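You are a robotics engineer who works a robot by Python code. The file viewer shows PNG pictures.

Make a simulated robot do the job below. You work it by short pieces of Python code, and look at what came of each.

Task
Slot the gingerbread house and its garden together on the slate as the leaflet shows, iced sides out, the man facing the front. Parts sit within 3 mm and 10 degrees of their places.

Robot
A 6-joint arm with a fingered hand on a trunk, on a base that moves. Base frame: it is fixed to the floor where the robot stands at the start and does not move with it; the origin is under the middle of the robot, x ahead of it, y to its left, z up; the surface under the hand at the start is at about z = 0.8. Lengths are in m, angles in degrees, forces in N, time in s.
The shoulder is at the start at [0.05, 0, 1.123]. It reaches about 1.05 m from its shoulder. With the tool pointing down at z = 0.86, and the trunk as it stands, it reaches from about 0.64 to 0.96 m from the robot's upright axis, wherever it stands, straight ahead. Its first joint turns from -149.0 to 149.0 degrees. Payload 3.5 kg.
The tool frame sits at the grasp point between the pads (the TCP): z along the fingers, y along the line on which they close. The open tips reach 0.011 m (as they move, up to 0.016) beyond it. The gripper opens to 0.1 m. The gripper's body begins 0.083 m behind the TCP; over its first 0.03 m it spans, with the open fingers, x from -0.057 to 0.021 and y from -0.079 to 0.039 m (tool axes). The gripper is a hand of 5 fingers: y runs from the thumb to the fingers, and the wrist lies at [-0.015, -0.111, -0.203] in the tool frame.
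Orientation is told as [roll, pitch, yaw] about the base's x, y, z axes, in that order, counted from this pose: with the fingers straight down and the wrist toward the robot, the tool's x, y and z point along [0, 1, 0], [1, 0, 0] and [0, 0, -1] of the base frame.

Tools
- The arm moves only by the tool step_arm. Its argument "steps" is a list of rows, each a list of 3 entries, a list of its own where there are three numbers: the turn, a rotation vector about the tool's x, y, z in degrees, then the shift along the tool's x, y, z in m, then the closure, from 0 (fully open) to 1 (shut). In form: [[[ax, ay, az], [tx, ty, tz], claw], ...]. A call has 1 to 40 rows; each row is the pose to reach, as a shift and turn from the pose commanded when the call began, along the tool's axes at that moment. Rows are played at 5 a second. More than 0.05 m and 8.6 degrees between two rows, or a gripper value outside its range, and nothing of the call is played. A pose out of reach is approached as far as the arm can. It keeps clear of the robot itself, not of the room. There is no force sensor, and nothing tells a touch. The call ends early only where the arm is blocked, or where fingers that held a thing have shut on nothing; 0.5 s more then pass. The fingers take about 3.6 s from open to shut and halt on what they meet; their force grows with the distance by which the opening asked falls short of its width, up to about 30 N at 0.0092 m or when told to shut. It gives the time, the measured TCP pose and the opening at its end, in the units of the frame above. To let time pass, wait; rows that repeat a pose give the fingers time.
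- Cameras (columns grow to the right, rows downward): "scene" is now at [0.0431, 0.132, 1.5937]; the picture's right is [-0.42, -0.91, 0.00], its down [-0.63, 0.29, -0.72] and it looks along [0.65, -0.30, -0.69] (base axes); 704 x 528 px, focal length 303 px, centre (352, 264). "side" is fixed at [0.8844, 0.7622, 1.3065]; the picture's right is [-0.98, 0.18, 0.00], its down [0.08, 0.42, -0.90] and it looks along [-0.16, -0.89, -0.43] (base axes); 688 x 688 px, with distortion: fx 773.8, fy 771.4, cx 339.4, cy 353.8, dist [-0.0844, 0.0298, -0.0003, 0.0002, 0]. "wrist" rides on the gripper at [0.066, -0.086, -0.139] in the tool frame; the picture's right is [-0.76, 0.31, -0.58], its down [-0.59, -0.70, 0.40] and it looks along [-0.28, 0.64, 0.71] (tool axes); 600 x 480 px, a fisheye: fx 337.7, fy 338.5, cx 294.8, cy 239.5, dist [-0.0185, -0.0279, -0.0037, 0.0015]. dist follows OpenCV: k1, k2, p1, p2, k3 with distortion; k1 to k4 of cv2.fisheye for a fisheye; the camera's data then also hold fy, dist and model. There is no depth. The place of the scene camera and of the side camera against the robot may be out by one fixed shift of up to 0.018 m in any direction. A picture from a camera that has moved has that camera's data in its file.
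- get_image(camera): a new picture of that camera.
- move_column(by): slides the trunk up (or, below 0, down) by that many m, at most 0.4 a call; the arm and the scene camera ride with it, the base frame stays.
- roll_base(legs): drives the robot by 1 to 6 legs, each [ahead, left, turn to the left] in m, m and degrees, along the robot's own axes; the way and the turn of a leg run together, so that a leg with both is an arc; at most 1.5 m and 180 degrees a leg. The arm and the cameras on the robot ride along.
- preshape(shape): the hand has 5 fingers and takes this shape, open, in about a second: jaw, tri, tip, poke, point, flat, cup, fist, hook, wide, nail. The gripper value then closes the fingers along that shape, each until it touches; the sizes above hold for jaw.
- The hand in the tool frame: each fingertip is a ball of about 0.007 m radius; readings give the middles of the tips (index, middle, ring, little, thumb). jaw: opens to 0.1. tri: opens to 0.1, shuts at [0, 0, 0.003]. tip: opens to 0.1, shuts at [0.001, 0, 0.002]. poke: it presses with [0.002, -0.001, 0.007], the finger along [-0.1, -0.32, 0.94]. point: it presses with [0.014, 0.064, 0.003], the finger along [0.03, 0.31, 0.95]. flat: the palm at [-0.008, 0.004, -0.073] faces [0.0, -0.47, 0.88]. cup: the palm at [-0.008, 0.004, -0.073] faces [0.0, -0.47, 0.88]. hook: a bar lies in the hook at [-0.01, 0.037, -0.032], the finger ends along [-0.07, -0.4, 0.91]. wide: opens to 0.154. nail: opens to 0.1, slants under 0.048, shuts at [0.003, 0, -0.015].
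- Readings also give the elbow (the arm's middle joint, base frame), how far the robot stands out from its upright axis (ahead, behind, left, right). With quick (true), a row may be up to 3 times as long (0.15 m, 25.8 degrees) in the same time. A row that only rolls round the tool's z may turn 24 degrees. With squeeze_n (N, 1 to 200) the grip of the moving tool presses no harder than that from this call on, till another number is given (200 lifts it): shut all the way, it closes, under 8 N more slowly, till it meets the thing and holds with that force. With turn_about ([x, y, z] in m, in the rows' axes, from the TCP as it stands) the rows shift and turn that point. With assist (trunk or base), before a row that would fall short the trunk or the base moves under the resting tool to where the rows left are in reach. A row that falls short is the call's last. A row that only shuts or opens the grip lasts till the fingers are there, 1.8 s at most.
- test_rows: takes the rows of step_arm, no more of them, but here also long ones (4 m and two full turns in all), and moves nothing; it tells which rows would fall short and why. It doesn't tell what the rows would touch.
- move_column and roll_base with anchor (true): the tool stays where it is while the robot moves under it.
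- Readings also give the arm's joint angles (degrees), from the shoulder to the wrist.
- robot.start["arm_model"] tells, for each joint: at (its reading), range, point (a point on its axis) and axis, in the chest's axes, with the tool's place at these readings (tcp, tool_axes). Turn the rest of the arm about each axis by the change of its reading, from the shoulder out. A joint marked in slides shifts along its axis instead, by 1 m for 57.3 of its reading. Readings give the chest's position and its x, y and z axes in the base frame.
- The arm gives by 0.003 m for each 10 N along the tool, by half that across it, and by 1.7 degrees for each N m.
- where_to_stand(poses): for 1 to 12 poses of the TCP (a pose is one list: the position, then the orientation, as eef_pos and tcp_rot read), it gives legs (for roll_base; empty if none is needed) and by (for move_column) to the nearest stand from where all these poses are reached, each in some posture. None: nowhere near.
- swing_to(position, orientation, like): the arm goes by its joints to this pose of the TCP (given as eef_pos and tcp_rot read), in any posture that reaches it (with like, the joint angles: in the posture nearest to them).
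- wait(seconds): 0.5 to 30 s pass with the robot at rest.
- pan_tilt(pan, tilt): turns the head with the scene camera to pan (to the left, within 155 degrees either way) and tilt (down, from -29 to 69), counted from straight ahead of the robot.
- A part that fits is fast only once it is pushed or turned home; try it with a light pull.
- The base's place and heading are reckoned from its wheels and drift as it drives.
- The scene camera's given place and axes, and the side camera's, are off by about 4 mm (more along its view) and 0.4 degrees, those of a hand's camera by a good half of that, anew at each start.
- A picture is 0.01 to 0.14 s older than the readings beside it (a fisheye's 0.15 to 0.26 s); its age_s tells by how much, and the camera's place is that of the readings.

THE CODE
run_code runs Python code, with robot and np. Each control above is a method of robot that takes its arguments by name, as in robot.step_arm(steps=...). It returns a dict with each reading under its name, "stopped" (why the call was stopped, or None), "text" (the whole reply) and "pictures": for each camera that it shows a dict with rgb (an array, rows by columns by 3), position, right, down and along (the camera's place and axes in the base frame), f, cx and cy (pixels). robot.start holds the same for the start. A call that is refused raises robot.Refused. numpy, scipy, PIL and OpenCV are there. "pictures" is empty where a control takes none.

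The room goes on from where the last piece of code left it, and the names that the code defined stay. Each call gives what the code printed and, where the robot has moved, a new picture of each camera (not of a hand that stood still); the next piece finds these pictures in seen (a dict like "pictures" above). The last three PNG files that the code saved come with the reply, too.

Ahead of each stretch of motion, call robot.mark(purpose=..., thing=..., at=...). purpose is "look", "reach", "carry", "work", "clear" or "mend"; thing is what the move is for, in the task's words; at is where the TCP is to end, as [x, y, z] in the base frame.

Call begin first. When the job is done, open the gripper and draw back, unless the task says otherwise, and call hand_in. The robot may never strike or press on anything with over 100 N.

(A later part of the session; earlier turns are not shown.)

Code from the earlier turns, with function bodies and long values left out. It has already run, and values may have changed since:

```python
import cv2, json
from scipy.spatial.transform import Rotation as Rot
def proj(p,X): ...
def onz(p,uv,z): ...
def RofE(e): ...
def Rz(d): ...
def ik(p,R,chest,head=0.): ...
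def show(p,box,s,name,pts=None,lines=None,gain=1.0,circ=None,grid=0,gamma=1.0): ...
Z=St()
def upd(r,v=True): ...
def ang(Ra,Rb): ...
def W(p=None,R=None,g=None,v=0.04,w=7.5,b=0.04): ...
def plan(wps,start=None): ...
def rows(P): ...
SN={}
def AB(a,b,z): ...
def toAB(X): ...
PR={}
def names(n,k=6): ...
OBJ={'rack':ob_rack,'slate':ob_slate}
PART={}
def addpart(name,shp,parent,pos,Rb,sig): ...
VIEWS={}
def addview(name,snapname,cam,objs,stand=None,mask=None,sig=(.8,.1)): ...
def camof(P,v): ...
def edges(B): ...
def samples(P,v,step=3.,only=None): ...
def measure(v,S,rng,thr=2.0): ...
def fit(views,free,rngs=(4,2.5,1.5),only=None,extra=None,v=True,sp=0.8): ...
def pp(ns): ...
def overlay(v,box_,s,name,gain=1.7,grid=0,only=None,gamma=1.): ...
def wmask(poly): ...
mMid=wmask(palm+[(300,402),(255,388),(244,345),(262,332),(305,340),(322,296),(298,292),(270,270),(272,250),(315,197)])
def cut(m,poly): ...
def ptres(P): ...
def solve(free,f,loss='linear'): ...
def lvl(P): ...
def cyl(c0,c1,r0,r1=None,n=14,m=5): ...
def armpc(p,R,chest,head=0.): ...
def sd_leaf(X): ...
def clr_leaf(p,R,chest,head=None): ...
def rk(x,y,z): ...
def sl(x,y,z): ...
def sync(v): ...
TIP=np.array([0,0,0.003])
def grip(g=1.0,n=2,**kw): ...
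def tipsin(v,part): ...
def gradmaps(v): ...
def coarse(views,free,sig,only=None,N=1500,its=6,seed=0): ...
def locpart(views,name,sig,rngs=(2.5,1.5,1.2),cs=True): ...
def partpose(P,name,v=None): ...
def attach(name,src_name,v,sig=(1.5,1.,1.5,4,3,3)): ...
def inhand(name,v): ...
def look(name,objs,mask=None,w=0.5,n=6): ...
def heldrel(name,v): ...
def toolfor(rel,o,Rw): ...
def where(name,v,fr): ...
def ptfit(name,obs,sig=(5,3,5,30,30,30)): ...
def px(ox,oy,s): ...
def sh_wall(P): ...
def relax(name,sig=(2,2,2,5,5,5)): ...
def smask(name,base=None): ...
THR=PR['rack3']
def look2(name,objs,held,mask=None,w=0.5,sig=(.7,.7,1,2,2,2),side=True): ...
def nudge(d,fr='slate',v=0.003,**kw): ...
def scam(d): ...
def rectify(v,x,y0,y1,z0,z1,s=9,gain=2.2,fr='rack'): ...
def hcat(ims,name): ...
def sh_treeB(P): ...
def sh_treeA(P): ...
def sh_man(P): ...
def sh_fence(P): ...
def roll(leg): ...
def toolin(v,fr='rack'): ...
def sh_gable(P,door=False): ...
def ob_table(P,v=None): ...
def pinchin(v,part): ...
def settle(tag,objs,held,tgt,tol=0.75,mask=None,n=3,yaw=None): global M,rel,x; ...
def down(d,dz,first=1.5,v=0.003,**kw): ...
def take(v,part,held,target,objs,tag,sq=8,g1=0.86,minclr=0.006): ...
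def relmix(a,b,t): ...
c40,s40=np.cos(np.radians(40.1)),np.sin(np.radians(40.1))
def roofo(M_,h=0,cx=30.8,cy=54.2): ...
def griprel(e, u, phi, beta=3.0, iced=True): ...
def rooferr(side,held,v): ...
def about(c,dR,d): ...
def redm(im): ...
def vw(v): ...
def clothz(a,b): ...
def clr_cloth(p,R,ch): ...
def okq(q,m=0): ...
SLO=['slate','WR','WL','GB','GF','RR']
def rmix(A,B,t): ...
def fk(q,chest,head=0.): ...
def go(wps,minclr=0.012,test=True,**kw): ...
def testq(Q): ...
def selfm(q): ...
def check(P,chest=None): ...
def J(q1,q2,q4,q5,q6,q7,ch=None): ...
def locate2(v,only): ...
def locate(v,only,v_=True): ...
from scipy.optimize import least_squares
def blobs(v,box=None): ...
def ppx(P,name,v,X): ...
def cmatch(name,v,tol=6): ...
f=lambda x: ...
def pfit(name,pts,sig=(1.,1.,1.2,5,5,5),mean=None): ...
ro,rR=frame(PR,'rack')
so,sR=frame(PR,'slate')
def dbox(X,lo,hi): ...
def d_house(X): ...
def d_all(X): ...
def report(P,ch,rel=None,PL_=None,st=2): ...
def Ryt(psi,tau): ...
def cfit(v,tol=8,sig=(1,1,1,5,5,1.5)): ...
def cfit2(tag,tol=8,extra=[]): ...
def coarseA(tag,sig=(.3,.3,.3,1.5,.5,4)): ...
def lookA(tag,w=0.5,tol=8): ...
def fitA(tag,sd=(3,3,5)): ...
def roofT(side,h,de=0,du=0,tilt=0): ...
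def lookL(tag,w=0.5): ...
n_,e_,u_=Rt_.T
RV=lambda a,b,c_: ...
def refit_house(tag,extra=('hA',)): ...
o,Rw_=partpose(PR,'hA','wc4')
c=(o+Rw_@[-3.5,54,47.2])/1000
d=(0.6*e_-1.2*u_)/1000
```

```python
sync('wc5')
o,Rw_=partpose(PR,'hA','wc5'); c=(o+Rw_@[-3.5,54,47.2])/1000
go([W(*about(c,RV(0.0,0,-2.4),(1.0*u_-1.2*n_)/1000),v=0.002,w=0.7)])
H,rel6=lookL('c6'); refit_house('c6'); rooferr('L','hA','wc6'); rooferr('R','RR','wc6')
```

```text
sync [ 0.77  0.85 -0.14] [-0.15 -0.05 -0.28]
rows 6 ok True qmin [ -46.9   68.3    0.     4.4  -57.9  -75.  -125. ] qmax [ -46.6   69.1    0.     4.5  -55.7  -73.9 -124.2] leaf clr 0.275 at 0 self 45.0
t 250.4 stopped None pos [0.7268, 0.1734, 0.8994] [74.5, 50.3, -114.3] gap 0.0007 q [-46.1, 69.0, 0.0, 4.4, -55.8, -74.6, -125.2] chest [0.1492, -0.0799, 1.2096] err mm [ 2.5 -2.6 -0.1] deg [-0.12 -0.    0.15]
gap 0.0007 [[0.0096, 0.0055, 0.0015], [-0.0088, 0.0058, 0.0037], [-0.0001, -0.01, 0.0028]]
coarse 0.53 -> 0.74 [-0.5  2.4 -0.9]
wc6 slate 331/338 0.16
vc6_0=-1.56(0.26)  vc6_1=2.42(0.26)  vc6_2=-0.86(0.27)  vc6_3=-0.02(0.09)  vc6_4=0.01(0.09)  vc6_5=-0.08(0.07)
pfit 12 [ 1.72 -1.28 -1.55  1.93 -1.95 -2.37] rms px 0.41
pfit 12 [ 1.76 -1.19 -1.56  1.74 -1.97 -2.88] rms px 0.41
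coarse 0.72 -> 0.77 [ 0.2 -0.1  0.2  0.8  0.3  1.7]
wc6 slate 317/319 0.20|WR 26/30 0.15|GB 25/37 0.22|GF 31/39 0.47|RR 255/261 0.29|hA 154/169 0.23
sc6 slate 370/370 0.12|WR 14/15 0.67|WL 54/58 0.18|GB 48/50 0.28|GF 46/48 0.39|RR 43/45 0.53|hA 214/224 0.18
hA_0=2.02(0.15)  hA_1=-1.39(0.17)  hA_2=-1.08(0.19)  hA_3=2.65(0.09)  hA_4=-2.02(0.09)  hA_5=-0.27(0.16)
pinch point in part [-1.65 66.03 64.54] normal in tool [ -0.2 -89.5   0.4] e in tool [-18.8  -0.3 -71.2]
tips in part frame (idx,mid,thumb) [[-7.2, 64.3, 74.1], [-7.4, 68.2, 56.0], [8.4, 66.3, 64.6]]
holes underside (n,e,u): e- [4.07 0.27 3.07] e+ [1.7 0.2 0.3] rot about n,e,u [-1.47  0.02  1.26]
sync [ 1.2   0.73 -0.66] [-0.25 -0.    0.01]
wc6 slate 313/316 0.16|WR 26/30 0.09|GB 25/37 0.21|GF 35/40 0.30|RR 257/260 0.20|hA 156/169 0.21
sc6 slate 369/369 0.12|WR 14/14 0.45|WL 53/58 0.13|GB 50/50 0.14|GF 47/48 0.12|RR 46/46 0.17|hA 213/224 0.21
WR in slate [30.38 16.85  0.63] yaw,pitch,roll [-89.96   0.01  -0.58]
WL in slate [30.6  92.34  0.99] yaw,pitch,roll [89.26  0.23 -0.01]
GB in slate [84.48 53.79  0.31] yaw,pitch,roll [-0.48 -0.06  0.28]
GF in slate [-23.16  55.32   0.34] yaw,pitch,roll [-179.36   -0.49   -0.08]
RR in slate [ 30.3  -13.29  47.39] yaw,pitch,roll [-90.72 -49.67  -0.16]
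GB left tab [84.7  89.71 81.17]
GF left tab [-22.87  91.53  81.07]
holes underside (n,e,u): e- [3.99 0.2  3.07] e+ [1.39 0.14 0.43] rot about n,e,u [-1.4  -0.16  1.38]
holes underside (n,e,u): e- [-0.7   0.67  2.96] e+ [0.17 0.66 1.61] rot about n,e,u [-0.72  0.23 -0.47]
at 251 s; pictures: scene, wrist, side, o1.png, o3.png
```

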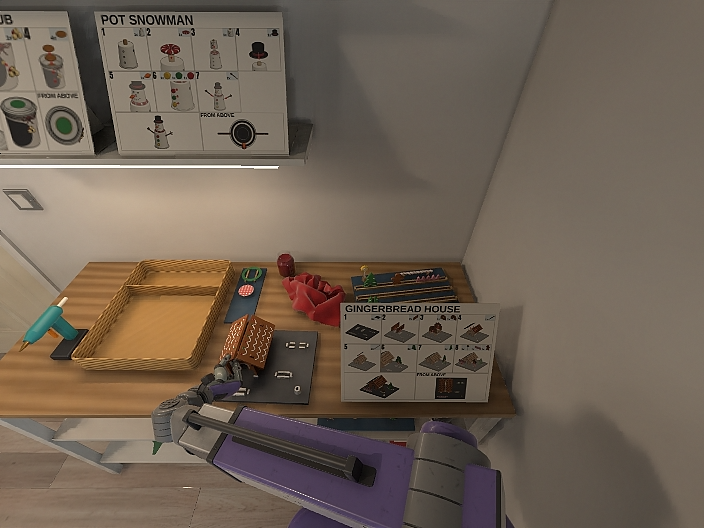

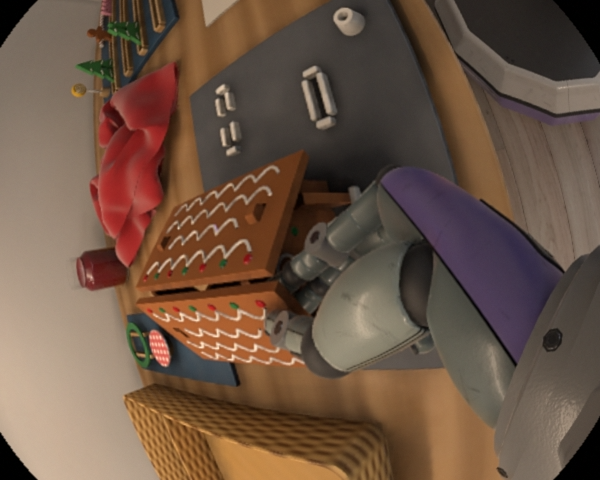

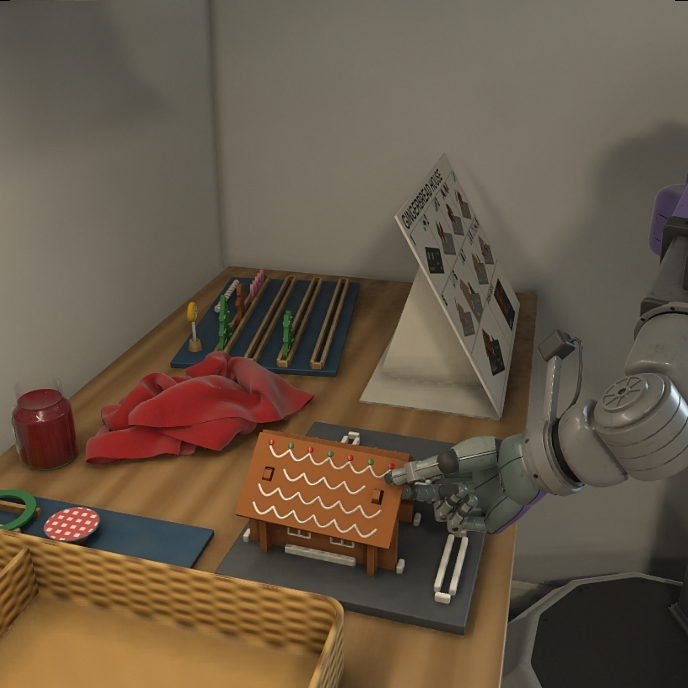

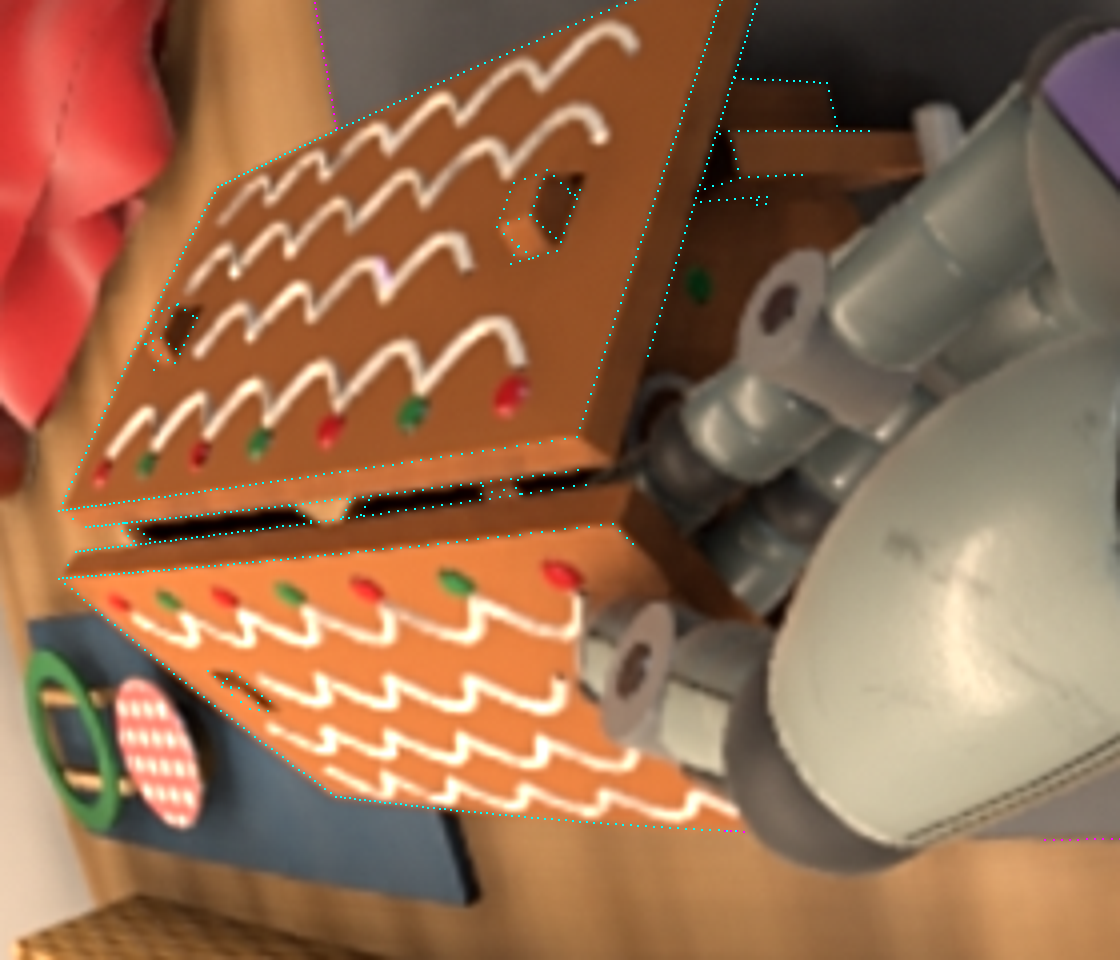

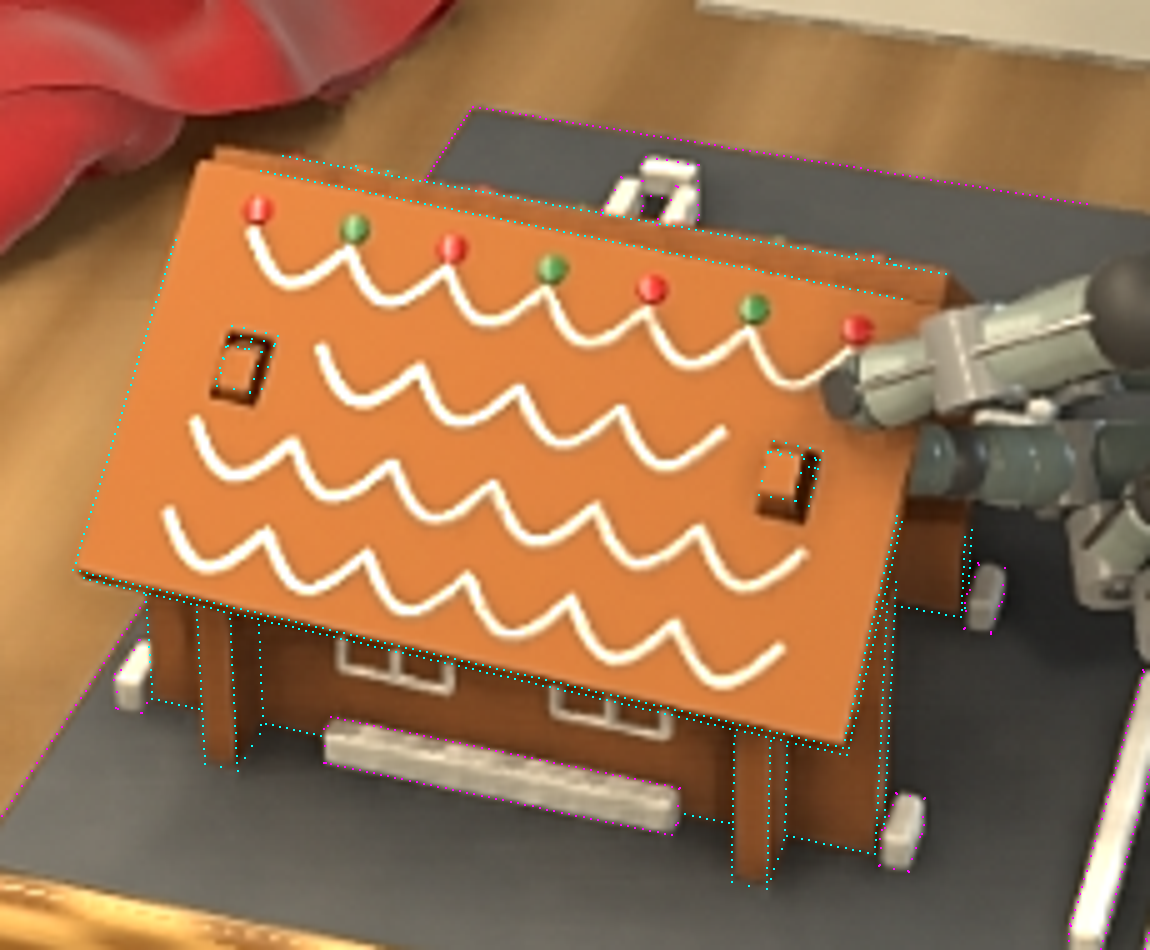

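```python
sync('wc6')
P=[(Z.p+e_*s/1000,Z.R,g) for s,g in ((0.2,.88),(.5,.88),(.9,.87),(1.8,.86),(3.5,.84),(7,.82),(12,.8),(18,.8),(23,.8),(26,.8))]
robot.mark(purpose='clear',thing='second roof plate',at=P[-1][0].tolist())
check(P)
r=robot.step_arm(steps=rows(P)); Z.p,Z.R,Z.g=P[-1]; upd(r); print('out of reach' in r['text'])
o,Rw_=partpose(PR,'hA','wc6')
addpart('RL','roof','slate',tuple(sR.T@(o-so)),sR.T@Rw_,(1.5,1.5,1.5,2,2,2))
SLO=['slate','WR','WL','GB','GF','RR','RL']
look('c7',SLO,mask=mMid,w=0.5); addview('sc7','c7','side',SLO,None,smask('c7'))
locpart(['wc7','sc7'],'RL',(.7,1.5,1.5,1,1,1)); refit_house('c7',()); rooferr('L','RL','wc7'); rooferr('R','RR','wc7')
overlay('wc7',(80,120,360,400),4,'o1.png',1.5); overlay('sc7',(220,400,450,590),5,'o3.png',1.5)
```

```text
sync [-0.44 -0.4   0.41] [0.15 0.06 0.19]
rows 10 ok True qmin [ -49.4   68.8    0.     4.2  -55.8  -76.9 -125.2] qmax [ -46.6   69.1    0.     4.5  -55.2  -74.9 -123.5] leaf clr 0.277 at 0 self 43.1
t 254.3 stopped None pos [0.703, 0.1841, 0.8974] [74.1, 50.4, -114.7] gap 0.0206 q [-48.7, 68.6, 0.0, 4.0, -55.1, -76.4, -123.5] chest [0.1497, -0.0798, 1.2096] err mm [ 1.2 -4.  -1.8] deg [ 0.18  0.13 -0.14]
False
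gap 0.0206 [[0.0095, 0.0166, 0.0036], [-0.0086, 0.0172, 0.004], [-0.001, -0.0191, 0.0024]]
coarse 0.68 -> 0.75 [-0.3  1.6 -0.2]
wc7 slate 310/312 0.13
vc7_0=-1.60(0.30)  vc7_1=1.94(0.28)  vc7_2=0.20(0.32)  vc7_3=-0.08(0.10)  vc7_4=0.03(0.10)  vc7_5=0.00(0.08)
coarse 0.62 -> 0.74 [ 0.2 -0.9 -1.2  0.2  1.9 -0.2]
wc7 RL 155/172 0.22
sc7 RL 232/254 0.19
RL_0=31.33(0.13)  RL_1=122.43(0.19)  RL_2=48.24(0.18)  RL_3=0.42(0.21)  RL_4=2.15(0.08)  RL_5=-0.34(0.07)
wc7 slate 317/321 0.13|WR 32/38 0.18|WL 18/26 0.17|GB 23/33 0.49|GF 52/63 0.41|RR 235/242 0.23|RL 152/171 0.21
sc7 slate 387/387 0.11|WR 19/19 0.36|WL 52/56 0.15|GB 44/47 0.09|GF 47/48 0.07|RR 56/57 0.14|RL 232/253 0.18
WR in slate [30.36 16.85  0.7 ] yaw,pitch,roll [-90.02  -0.13  -0.41]
WL in slate [30.68 92.3   1.09] yaw,pitch,roll [89.55  0.35  0.13]
GB in slate [84.53 53.72  0.18] yaw,pitch,roll [-0.51  0.22  0.09]
GF in slate [-24.32  54.52   0.5 ] yaw,pitch,roll [-179.4    -1.47   -0.01]
RR in slate [ 30.91 -13.62  47.53] yaw,pitch,roll [-90.36 -49.69  -0.22]
RL in slate [ 31.35 122.42  48.26] yaw,pitch,roll [ 89.17 -50.54   0.36]
GB left tab [85.16 89.91 80.92]
GF left tab [-22.63  90.84  81.16]
holes underside (n,e,u): e- [ 0.49 -0.59  1.5 ] e+ [ 1.49 -0.59  0.98] rot about n,e,u [-0.28 -0.65 -0.53]
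holes underside (n,e,u): e- [-0.18  1.09  2.59] e+ [0.25 1.08 1.66] rot about n,e,u [-0.49  0.21 -0.23]
at 255 s; pictures: scene, wrist, side, o1.png, o3.png
```

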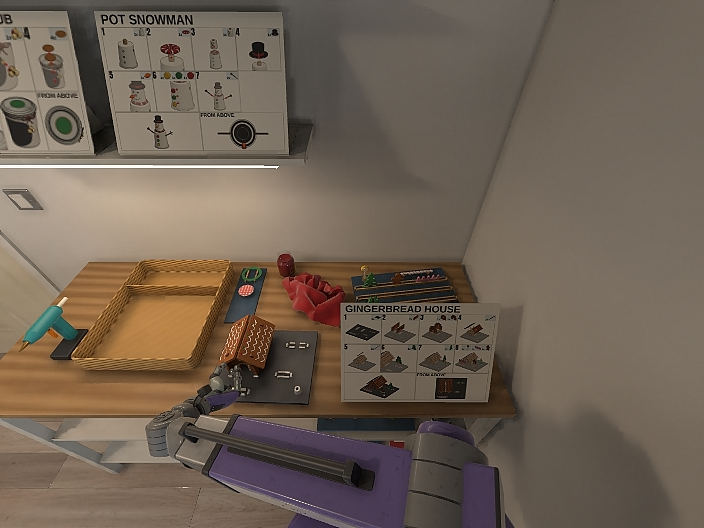

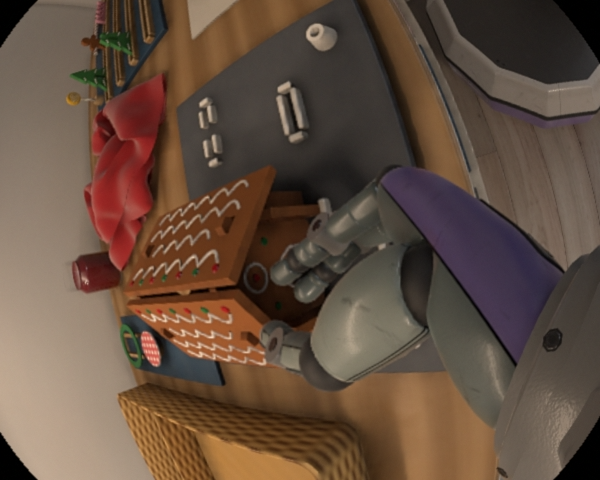

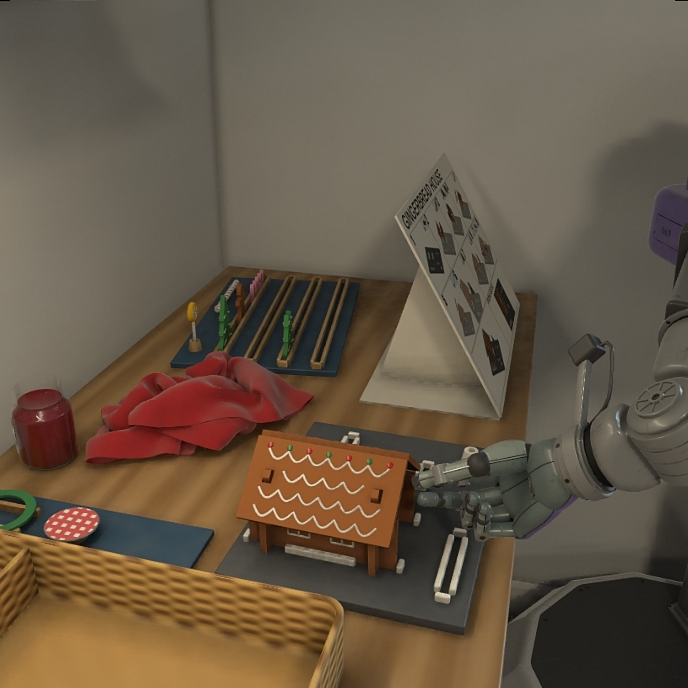

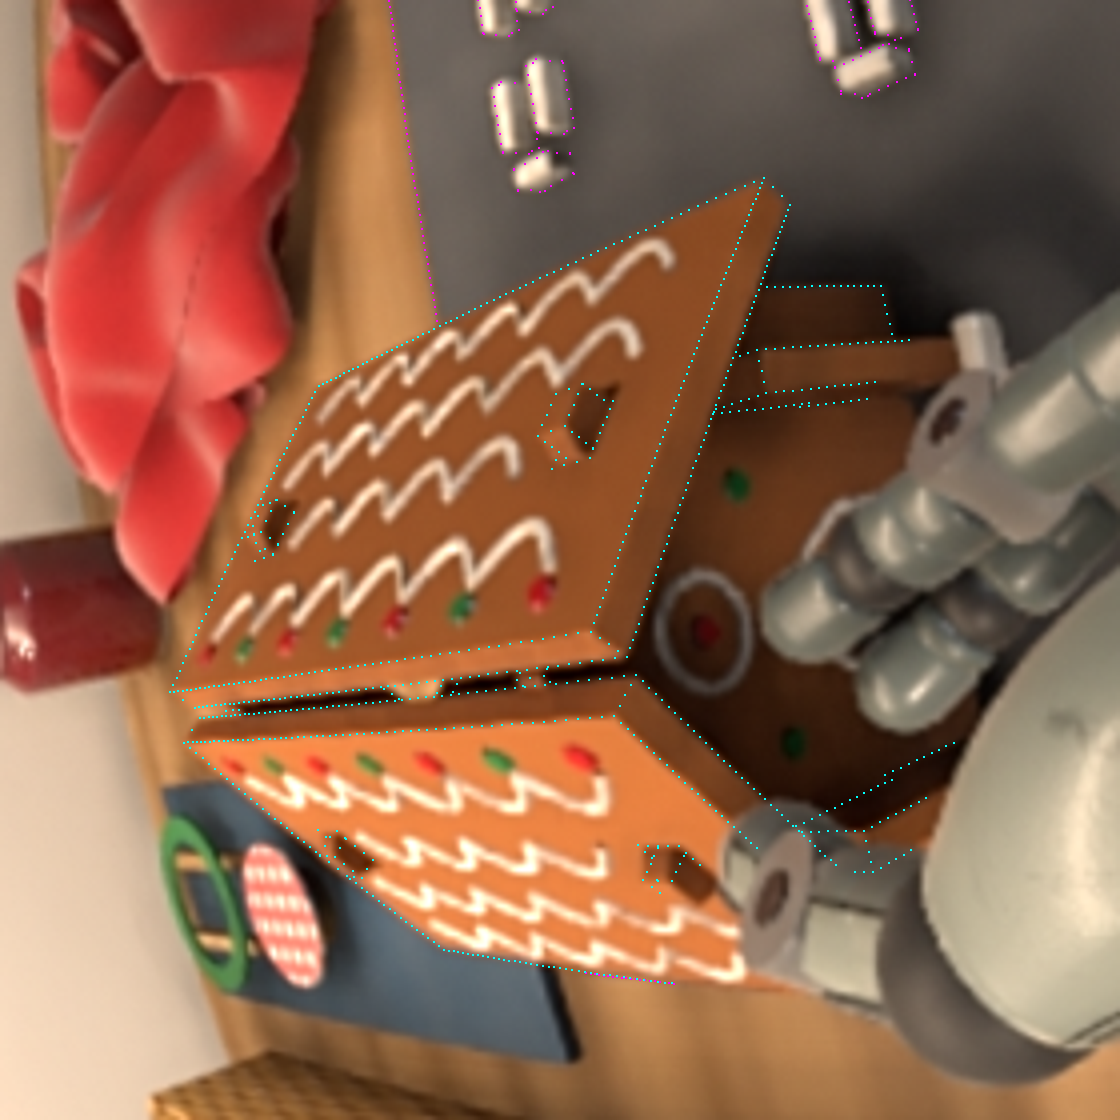

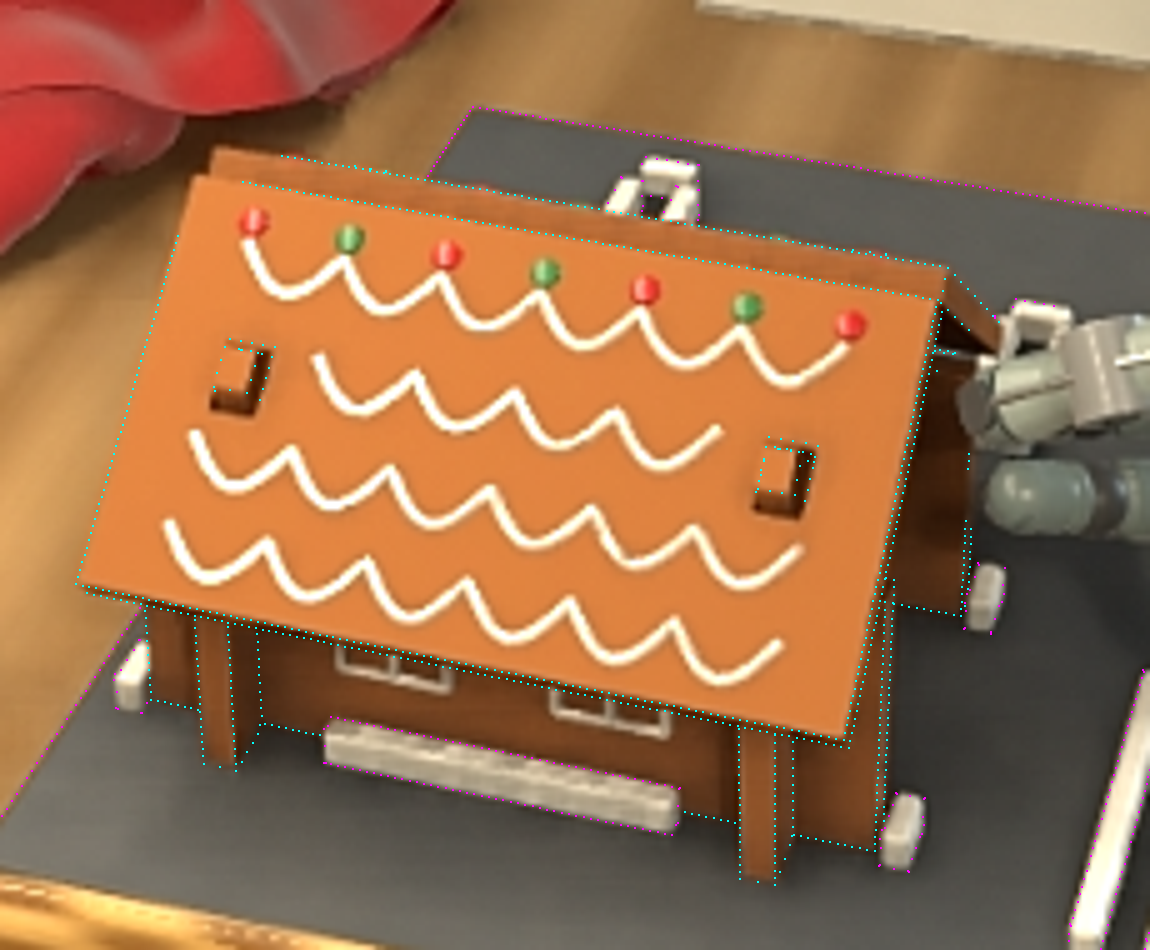

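```python
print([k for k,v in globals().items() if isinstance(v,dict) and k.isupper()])
print(PART['RL'][:2], OBJ['man'](PR,'ws').__class__, [(type(x),getattr(x,'shape',None)) for x in OBJ['man'](PR,'ws')[0]] if isinstance(OBJ['man'](PR,'ws')[0],(tuple,list)) else OBJ['man'](PR,'ws')[0])
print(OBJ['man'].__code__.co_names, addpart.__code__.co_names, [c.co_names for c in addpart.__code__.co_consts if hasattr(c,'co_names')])
pts=np.array([rk(102,1,11),rk(102,-141,11)]); cir=[(pts[0],.005),(pts[1],.005)]
hcat([show(vw('wt'),(190,95,340,230),6,None,gain=2,grid=10,circ=cir),show(vw('wk'),(190,60,420,290),3.5,None,gain=2,grid=20,circ=cir)],'o1.png')
hcat([show(vw('wa9'),(70,330,150,380),9,None,gain=2,grid=10,circ=cir),show(vw('sc7'),(200,270,250,325),12,None,gain=2,grid=10,circ=cir)],'o2.png')
for v in VIEWS:
    if v[0]=='w':
        c=camof(PR,v); U=proj(c,pts)
        if (U>0).all() and (U[:,0]<600).all() and (U[:,1]<480).all() and np.linalg.norm(pts.mean(0)-c['position'])<0.35: print(v,np.round(U).tolist(),np.round(rR.T@(c['position']*1000-ro)))
```

```text
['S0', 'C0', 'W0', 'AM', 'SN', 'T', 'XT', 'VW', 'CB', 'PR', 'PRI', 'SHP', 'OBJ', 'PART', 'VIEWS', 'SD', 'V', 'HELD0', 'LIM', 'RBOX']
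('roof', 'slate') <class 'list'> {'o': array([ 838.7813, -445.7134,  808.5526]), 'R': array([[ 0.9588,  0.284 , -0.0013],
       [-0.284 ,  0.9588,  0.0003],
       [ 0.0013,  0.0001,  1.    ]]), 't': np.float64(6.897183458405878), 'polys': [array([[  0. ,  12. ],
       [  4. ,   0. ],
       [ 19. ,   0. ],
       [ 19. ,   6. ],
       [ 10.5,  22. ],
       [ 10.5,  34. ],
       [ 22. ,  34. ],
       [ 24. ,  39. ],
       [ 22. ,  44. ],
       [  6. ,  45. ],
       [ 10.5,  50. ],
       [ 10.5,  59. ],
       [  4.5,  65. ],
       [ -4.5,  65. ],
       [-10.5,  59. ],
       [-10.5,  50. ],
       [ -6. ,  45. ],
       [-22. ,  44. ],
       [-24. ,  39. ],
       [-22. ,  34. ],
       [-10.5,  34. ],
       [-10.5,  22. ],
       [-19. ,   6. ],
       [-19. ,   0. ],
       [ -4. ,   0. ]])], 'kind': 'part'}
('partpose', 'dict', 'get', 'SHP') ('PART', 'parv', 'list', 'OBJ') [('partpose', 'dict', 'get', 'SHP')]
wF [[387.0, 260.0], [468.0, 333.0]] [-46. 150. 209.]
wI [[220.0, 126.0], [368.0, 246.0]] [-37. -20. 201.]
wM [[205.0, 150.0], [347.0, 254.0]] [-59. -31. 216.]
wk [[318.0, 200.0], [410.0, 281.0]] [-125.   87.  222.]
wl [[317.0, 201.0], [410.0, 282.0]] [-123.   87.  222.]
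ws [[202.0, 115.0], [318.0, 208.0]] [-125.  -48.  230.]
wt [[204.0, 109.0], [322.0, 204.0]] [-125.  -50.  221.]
at 255 s; pictures: o1.png, o2.png
```

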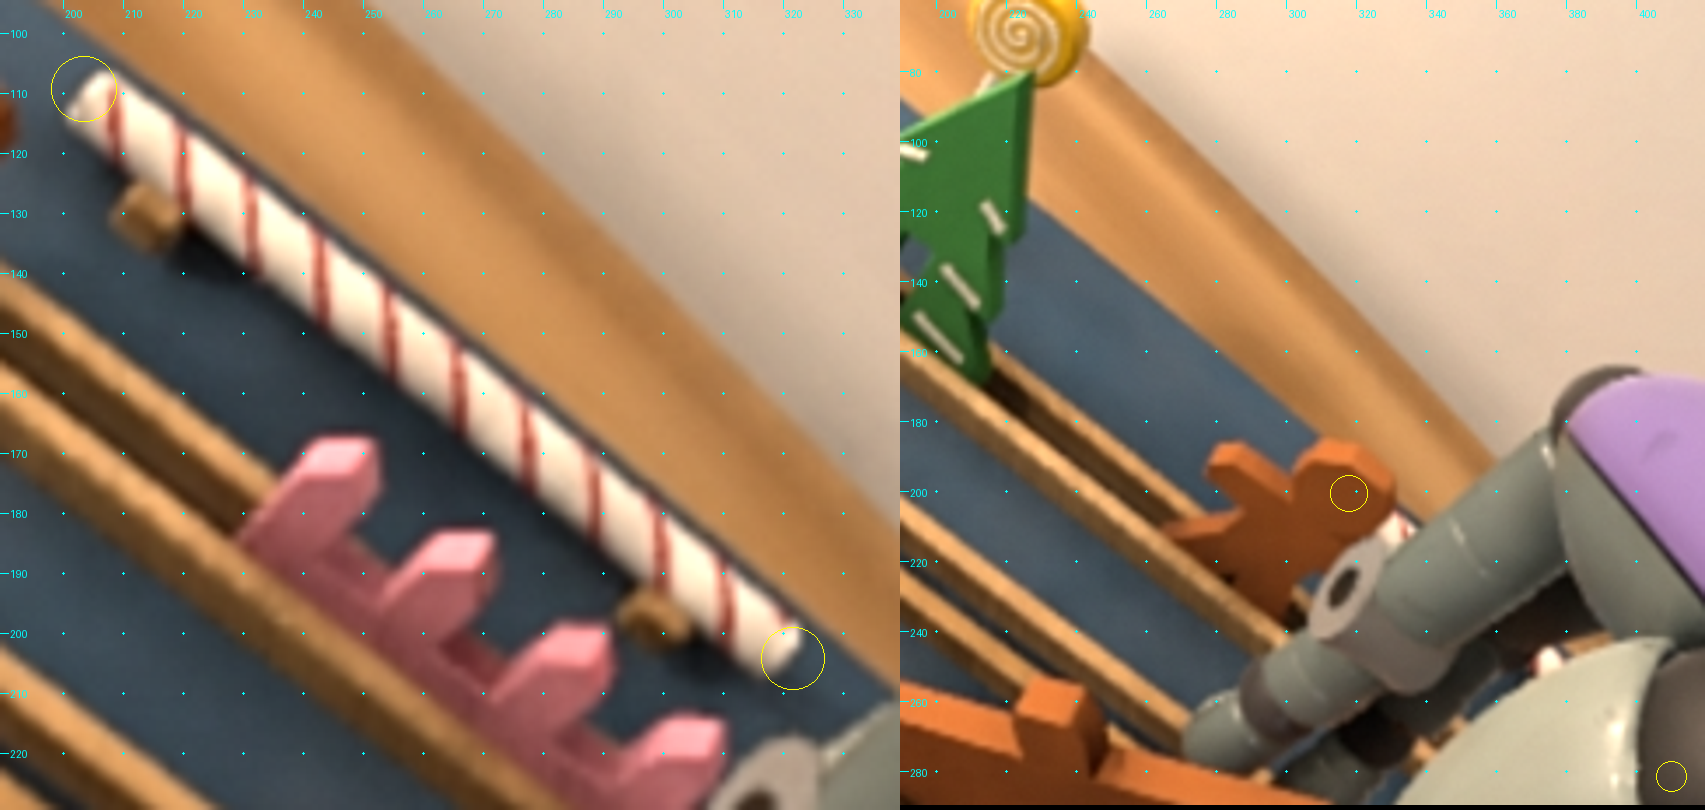

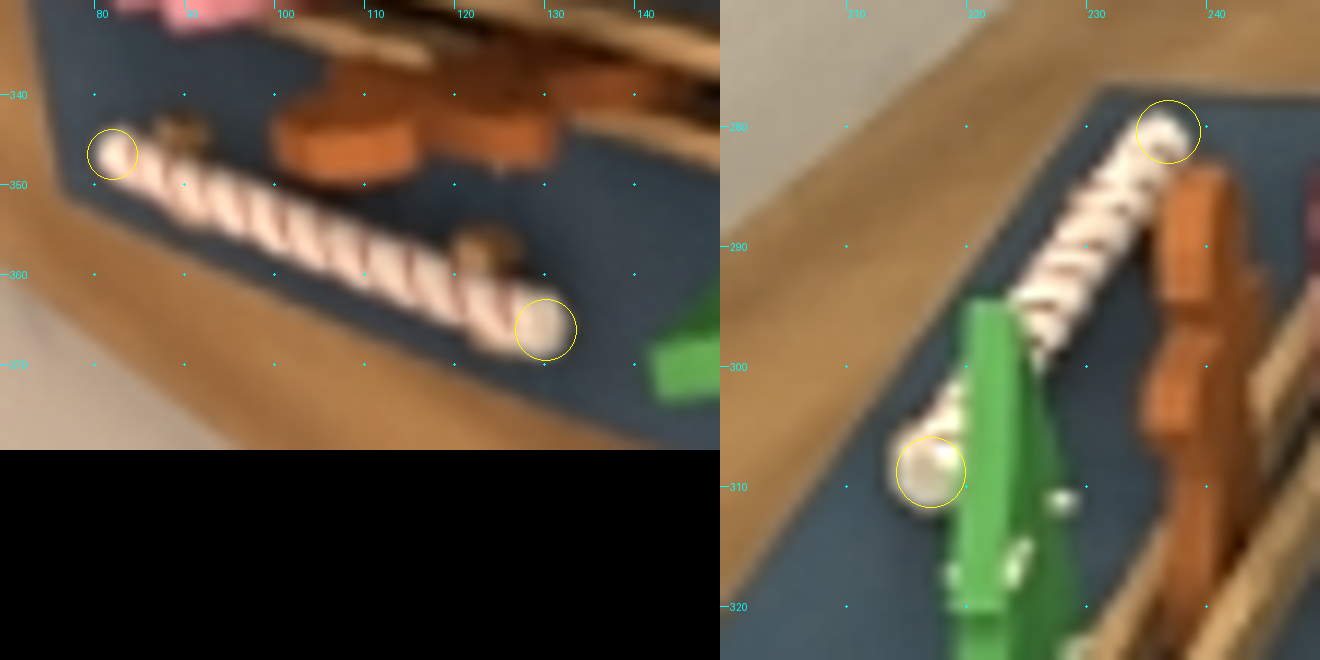

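```python
def cylpts(A,B,r,cam,ts,ends=True):
    C=cam['position']*1000; a=(B-A)/np.linalg.norm(B-A); X=A+np.outer(ts,B-A); n=np.cross(a,X-C); n/=np.linalg.norm(n,axis=1)[:,None]
    Pn=[X+r*n,X-r*n]; Dn=[n,-n]
    if ends:
        for E,sg in ((A,-1),(B,1)):
            m=np.cross(a,E-C); m/=np.linalg.norm(m); k=np.cross(m,a); k*=np.sign(k@(E-C))   # k: away from the camera
            k=k*(1 if sg*a@(C-E)>0 else -1)
            th=np.radians([-35,-12,12,35]); Pn.append(E+r*(np.outer(np.cos(th),k)+np.outer(np.sin(th),m))); Dn.append(np.tile(sg*a,(4,1)))
    return np.concatenate(Pn),np.concatenate(Dn)
def edgefit(fun,x0,sig,views,rngs=(3,2,1.5),chan=(1,1,1),thr=6,v=True,draw=None):
    # fun(x,view)->points,outward dirs (mm); the thing is brighter than its ground in chan
    x=np.array(x0,float); x0=x.copy(); sig=np.array(sig,float)
    for rng in rngs:
        D=[]
        for w in views:
            c=camof(PR,w); X,Dn=fun(x,w); u=proj(c,X/1000); n=proj(c,(X+Dn*.1)/1000)-u; n/=np.linalg.norm(n,axis=1)[:,None]
            s=np.arange(-rng-1,rng+1.01,.125); Q=(u[:,None]+n[:,None]*s[None,:,None]).astype(np.float32)
            I=cv2.remap((VIEWS[w]['im']@np.array(chan,np.float32)/np.abs(chan).sum()).astype(np.float32),Q[...,0],Q[...,1],cv2.INTER_CUBIC)
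            G=I[:,:-16]-I[:,16:]; k=G.argmax(1); ok=(G.max(1)>thr)&(k>0)&(k<G.shape[1]-1)
            m=VIEWS[w]['mask']; ui=np.round(u).astype(int); ins=(ui[:,0]>2)&(ui[:,1]>2)&(ui[:,0]<I.shape[1]*0+VIEWS[w]['im'].shape[1]-3)&(ui[:,1]<VIEWS[w]['im'].shape[0]-3); ok&=ins
            if m is not None: ok[ins]&=np.asarray(m)[ui[ins,1],ui[ins,0]]>0
            D.append((w,c,u+n*s[8:-8][k][:,None],n,ok))
        f=lambda y: np.r_[np.concatenate([((proj(c,fun(y,w)[0]/1000)-m)*n).sum(1)[ok]/0.5 for w,c,m,n,ok in D]),(y-x0)/sig]
        S=least_squares(f,x,loss='cauchy',f_scale=1.5); x=S.x
    if v: print('edgefit',np.round(x,2),'sd',np.round(np.sqrt(np.diag(np.linalg.inv(S.jac.T@S.jac+1e-9*np.eye(len(x))))),2),[(d[0],int(d[4].sum())) for d in D],'med px',round(np.median(np.abs(S.fun[:-len(x)]))*.5,2))
    return x
TS=np.linspace(.04,.96,24)
def canef(x,w): return cylpts(ro+rR@x[0:3],ro+rR@x[3:6],x[6],camof(PR,w),TS)
CANE=edgefit(canef,[102,0,11,102,-140,11,5],[2,3,2,2,3,2,1],['wt','ws','wI','wM','wa9','wa8','sc7','sz','wS'],chan=(1,0,0))
def drawf(fun,x,w,box,s,gain=1.8): return show(vw(w),box,s,None,gain=gain,pts=fun(x,w)[0]/1000)
hcat([drawf(canef,CANE,'wt',(190,95,340,230),6),drawf(canef,CANE,'wa9',(70,330,150,380),9)],'o1.png')
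```

```text
edgefit [ 101.9     0.31   10.53  104.29 -143.65    8.21    4.92] sd [0.19 0.11 0.22 0.46 1.42 0.53 0.04] [('wt', 47), ('ws', 46), ('wI', 31), ('wM', 35), ('wa9', 56), ('wa8', 55), ('sc7', 48), ('sz', 48), ('wS', 56)] med px 0.25
at 255 s; pictures: o1.png
```

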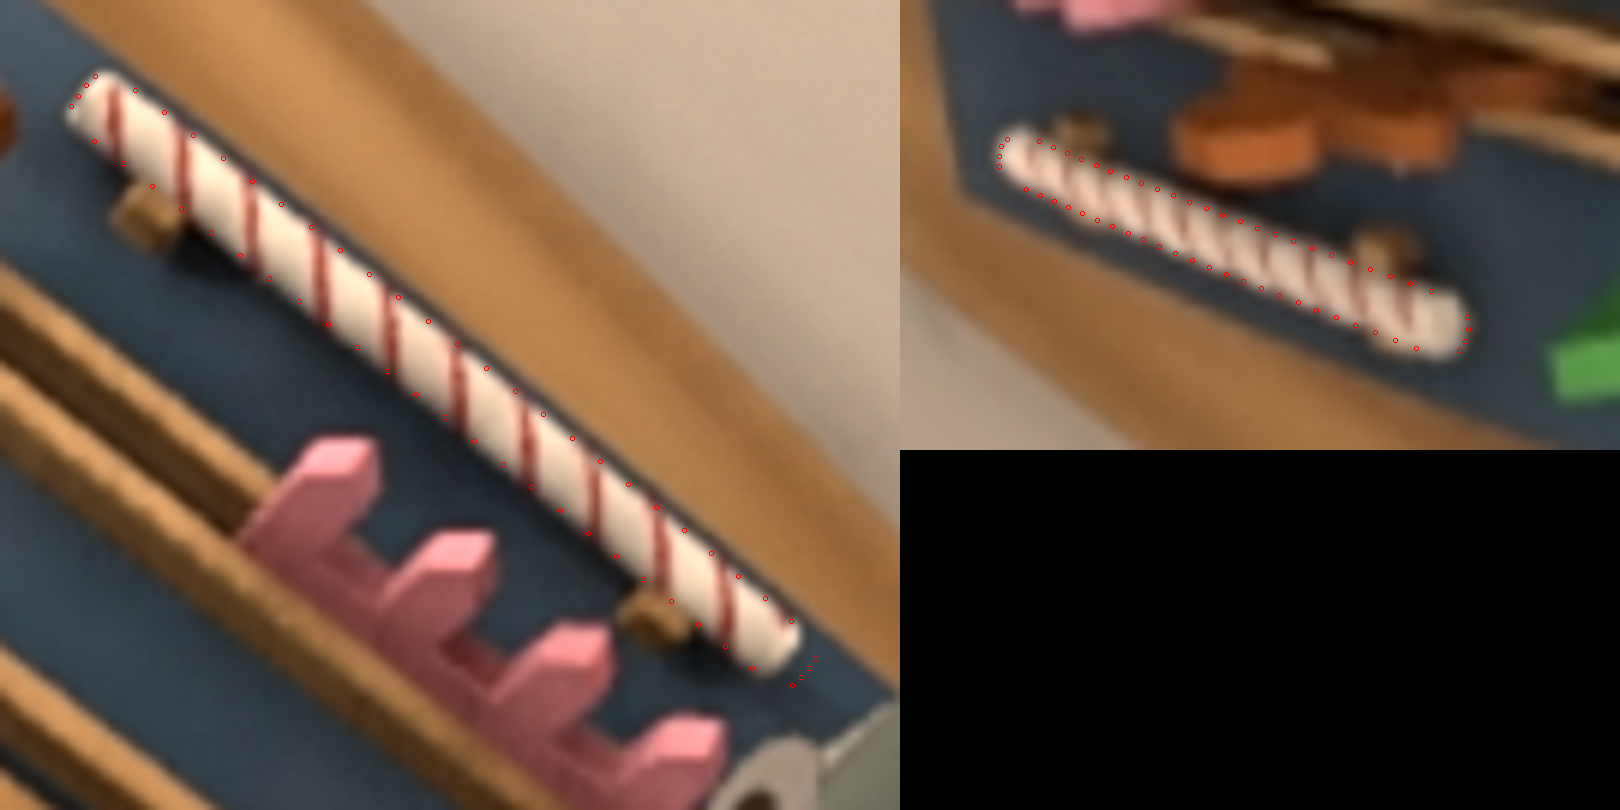

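```python
mk={v:VIEWS[v]['mask'] for v in ('wt',)}; VIEWS['wt']['mask']=None
f2=lambda x,w: canef(np.array([x[0],x[1]+x[4]/2,x[2],x[0]+x[5],x[1]-x[4]/2,x[2],x[3]]),w)
C2=edgefit(f2,[102.3,-69.8,10.3,5,140,0],[2,2,2,.5,2,.5],['wt','ws','wI','wM','wa9','wa8','sc7','sz','wS'],chan=(1,0,0)); VIEWS['wt']['mask']=mk['wt']
cs=camof(PR,'sc7')
for uv in ((225,268),(150,330),(60,403),(0,452)): print(toAB(onz(cs,uv,0.8006)))
cw=camof(PR,'wt')
for uv in ((242,95),(340,190)): print(toAB(onz(cw,uv,0.8006)))
hcat([show(vw('sc7'),(0,240,260,480),3,None,gain=1.6,lines=[(AB(1.1,-0.385,.8006),AB(1.1,0.4,.8006))]),show(vw('wt'),(100,0,400,240),3,None,gain=2,lines=[(AB(1.1,-0.385,.8006),AB(1.1,0.2,.8006))])],'o1.png')
for be in (14,15,16,17):
    R_=RofE([0,be,THR]); p_=rk(C2[0],C2[1],10.3)-R_@TIP; print(be,ik(p_,R_,Z.chest),clr_leaf(p_,R_,Z.chest),(armpc(p_,R_,Z.chest)@Rz(-25))[:,0].max(),toAB(p_+R_@[0,.05,-.08])[0])
```

```text
edgefit [102.41 -69.5    9.98   4.9  139.59   0.44] sd [0.15 0.15 0.15 0.04 0.3  0.2 ] [('wt', 52), ('ws', 46), ('wI', 30), ('wM', 35), ('wa9', 56), ('wa8', 55), ('sc7', 48), ('sz', 47), ('wS', 56)] med px 0.25
[[ 1.0902 -0.3129  0.8006]]
[[1.0883 0.0119 0.8006]]
[[1.0899 0.272  0.8006]]
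[[1.0907 0.402  0.8006]]
[[ 1.0759 -0.0622  0.8006]]
[[ 1.0794 -0.2154  0.8006]]
14 [ 37.5543  77.7508   0.      16.8707   9.63   -56.4984 -24.7314] 0.006551594748776586 1.0635942551562891 1.0763281651702723
15 [ 37.4477  77.8789   0.      17.0664   9.0774 -57.5177 -24.3145] 0.0076025311982911405 1.0654423242506343 1.0774995334598891
16 [ 37.3416  78.0012   0.      17.2643   8.5422 -58.5353 -23.9165] 0.00906364170704157 1.06727420711866 1.0786498728149423
17 [ 37.2362  78.1177   0.      17.4641   8.0235 -59.5512 -23.5365] 0.00966877658957488 1.0690893457510993 1.0797788328309201
at 255 s; pictures: o1.png
```

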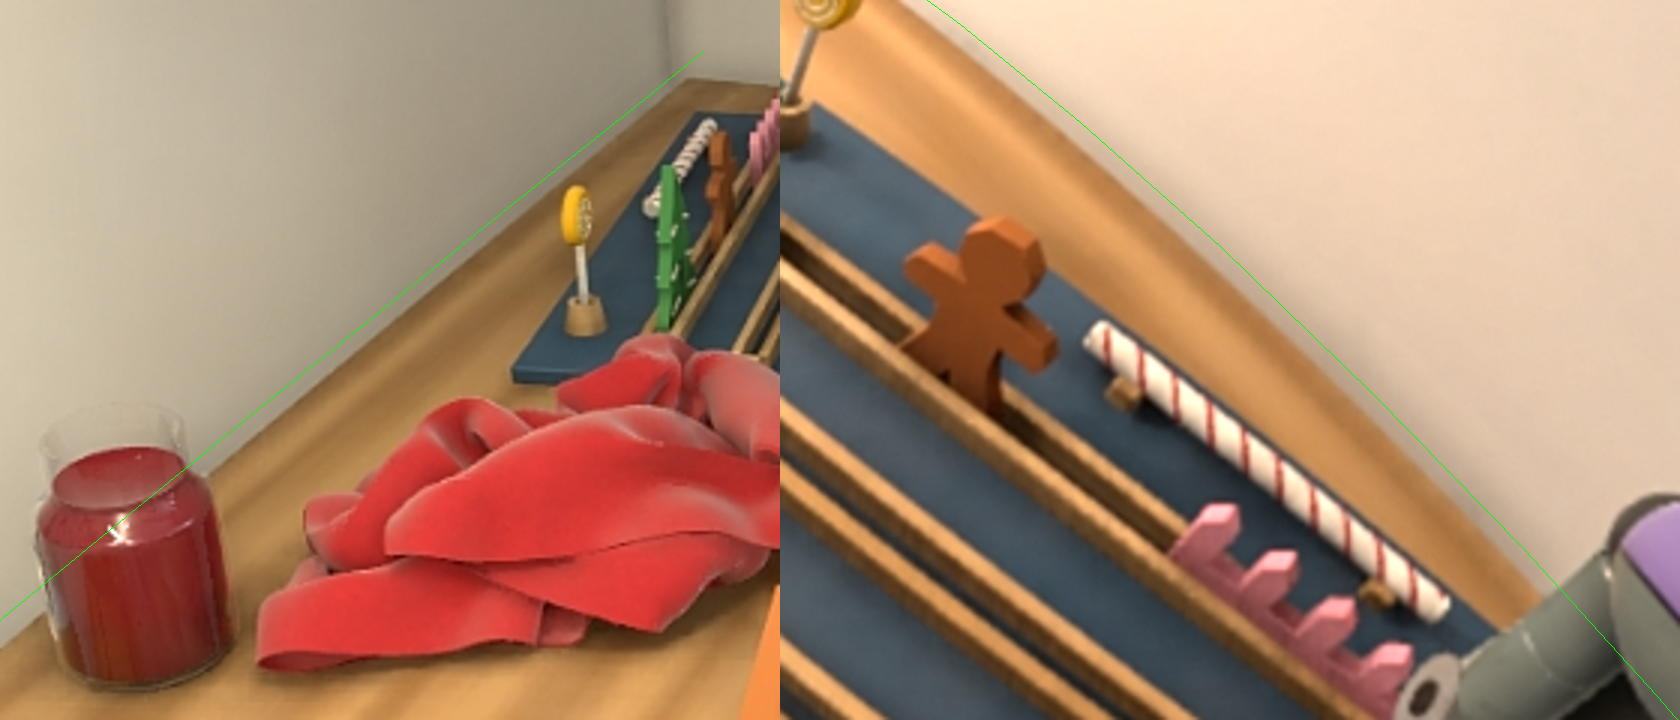

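```python
sync('wc7')
Rg=RofE([0,15.5,THR]); pg=rk(102.5,-69.5,22)-Rg@TIP
R0_=Z.R.copy(); print(ang(R0_,Rg))
wps=[W(Z.p+e_*0.008+[0,0,0.06],rmix(R0_,Rg,0.1),v=0.025,b=0.03),W(AB(0.70,0.34,0.995),rmix(R0_,Rg,0.55),g=0.78,w=8,b=0.07),W(AB(0.90,0.10,0.97),rmix(R0_,Rg,0.95),b=0.07),W(rk(102.5,-69.5,85)-Rg@TIP,Rg,b=0.03),W(pg,Rg,v=0.012)]
P=plan(wps); check(P); report(P,Z.chest)
```

```text
sync [-0.43 -1.97 -1.43] [ 0.06  0.2  -0.1 ]
150.72614996892017
rows 33 ok False qmin [ -49.4   69.1    0.    -3.3  -55.1  -76.7 -168.4] qmax [ 37.   88.1   0.   17.    8.7 -47.4 179.5] leaf clr 0.015 at 32 self 43.3
[0.556 0.465 0.903] [ -49.   69.    0.    4.  -55.  -77. -125.] part  hand ('house', 9)
[0.553 0.464 0.941] [ -49.   73.    0.    2.  -55.  -76. -137.] part  hand ('house', 23)
[0.575 0.443 0.964] [ -44.   75.    0.   -0.  -54.  -68. -157.] part  hand ('house', 35)
[0.611 0.414 0.973] [-36.  76.   0.  -2. -51. -59. 180.] part  hand ('house', 52)
[0.646 0.385 0.982] [-27.  79.   0.  -3. -42. -51. 152.] part  hand ('house', 73)
[0.683 0.352 0.989] [-17.  82.   0.  -3. -29. -48. 120.] part  hand ('leaf', 97)
[0.724 0.31  0.991] [ -7.  85.   0.  -2. -15. -48.  87.] part  hand ('leaf', 68)
[0.772 0.253 0.986] [  3.  86.   0.   0.  -4. -52.  58.] part  hand ('leaf', 50)
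[0.822 0.194 0.98 ] [ 11.  88.   0.   3.   2. -57.  34.] part  hand ('leaf', 88)
[0.871 0.134 0.973] [ 17.  88.   0.   7.   3. -62.  14.] part  hand ('leaf', 92)
[0.914 0.068 0.959] [ 22.  87.   0.   9.   4. -65.  -0.] part  hand ('treeB', 56)
[ 0.948 -0.     0.938] [ 28.  86.   0.  12.   6. -64.  -9.] part  hand ('treeB', 42)
[ 0.98  -0.07   0.916] [ 33.  85.   0.  14.   7. -64. -17.] part  hand ('man', 38)
[ 1.005 -0.121  0.895] [ 36.  83.   0.  16.   8. -63. -22.] part  hand ('leaf', 52)
[ 1.009 -0.131  0.866] [ 37.  81.   0.  17.   9. -61. -24.] part  hand ('leaf', 35)
[ 1.009 -0.131  0.843] [ 37.  79.   0.  17.   9. -60. -24.] part  hand ('rails', 13)
[ 1.009 -0.131  0.833] [ 37.  79.   0.  17.   9. -59. -24.] part  hand ('rails', 4)
[ 1.009 -0.131  0.833] [ 37.  79.   0.  17.   9. -59. -24.] part  hand ('rails', 4)
at 255 s; pictures: none, as the robot has not moved
```

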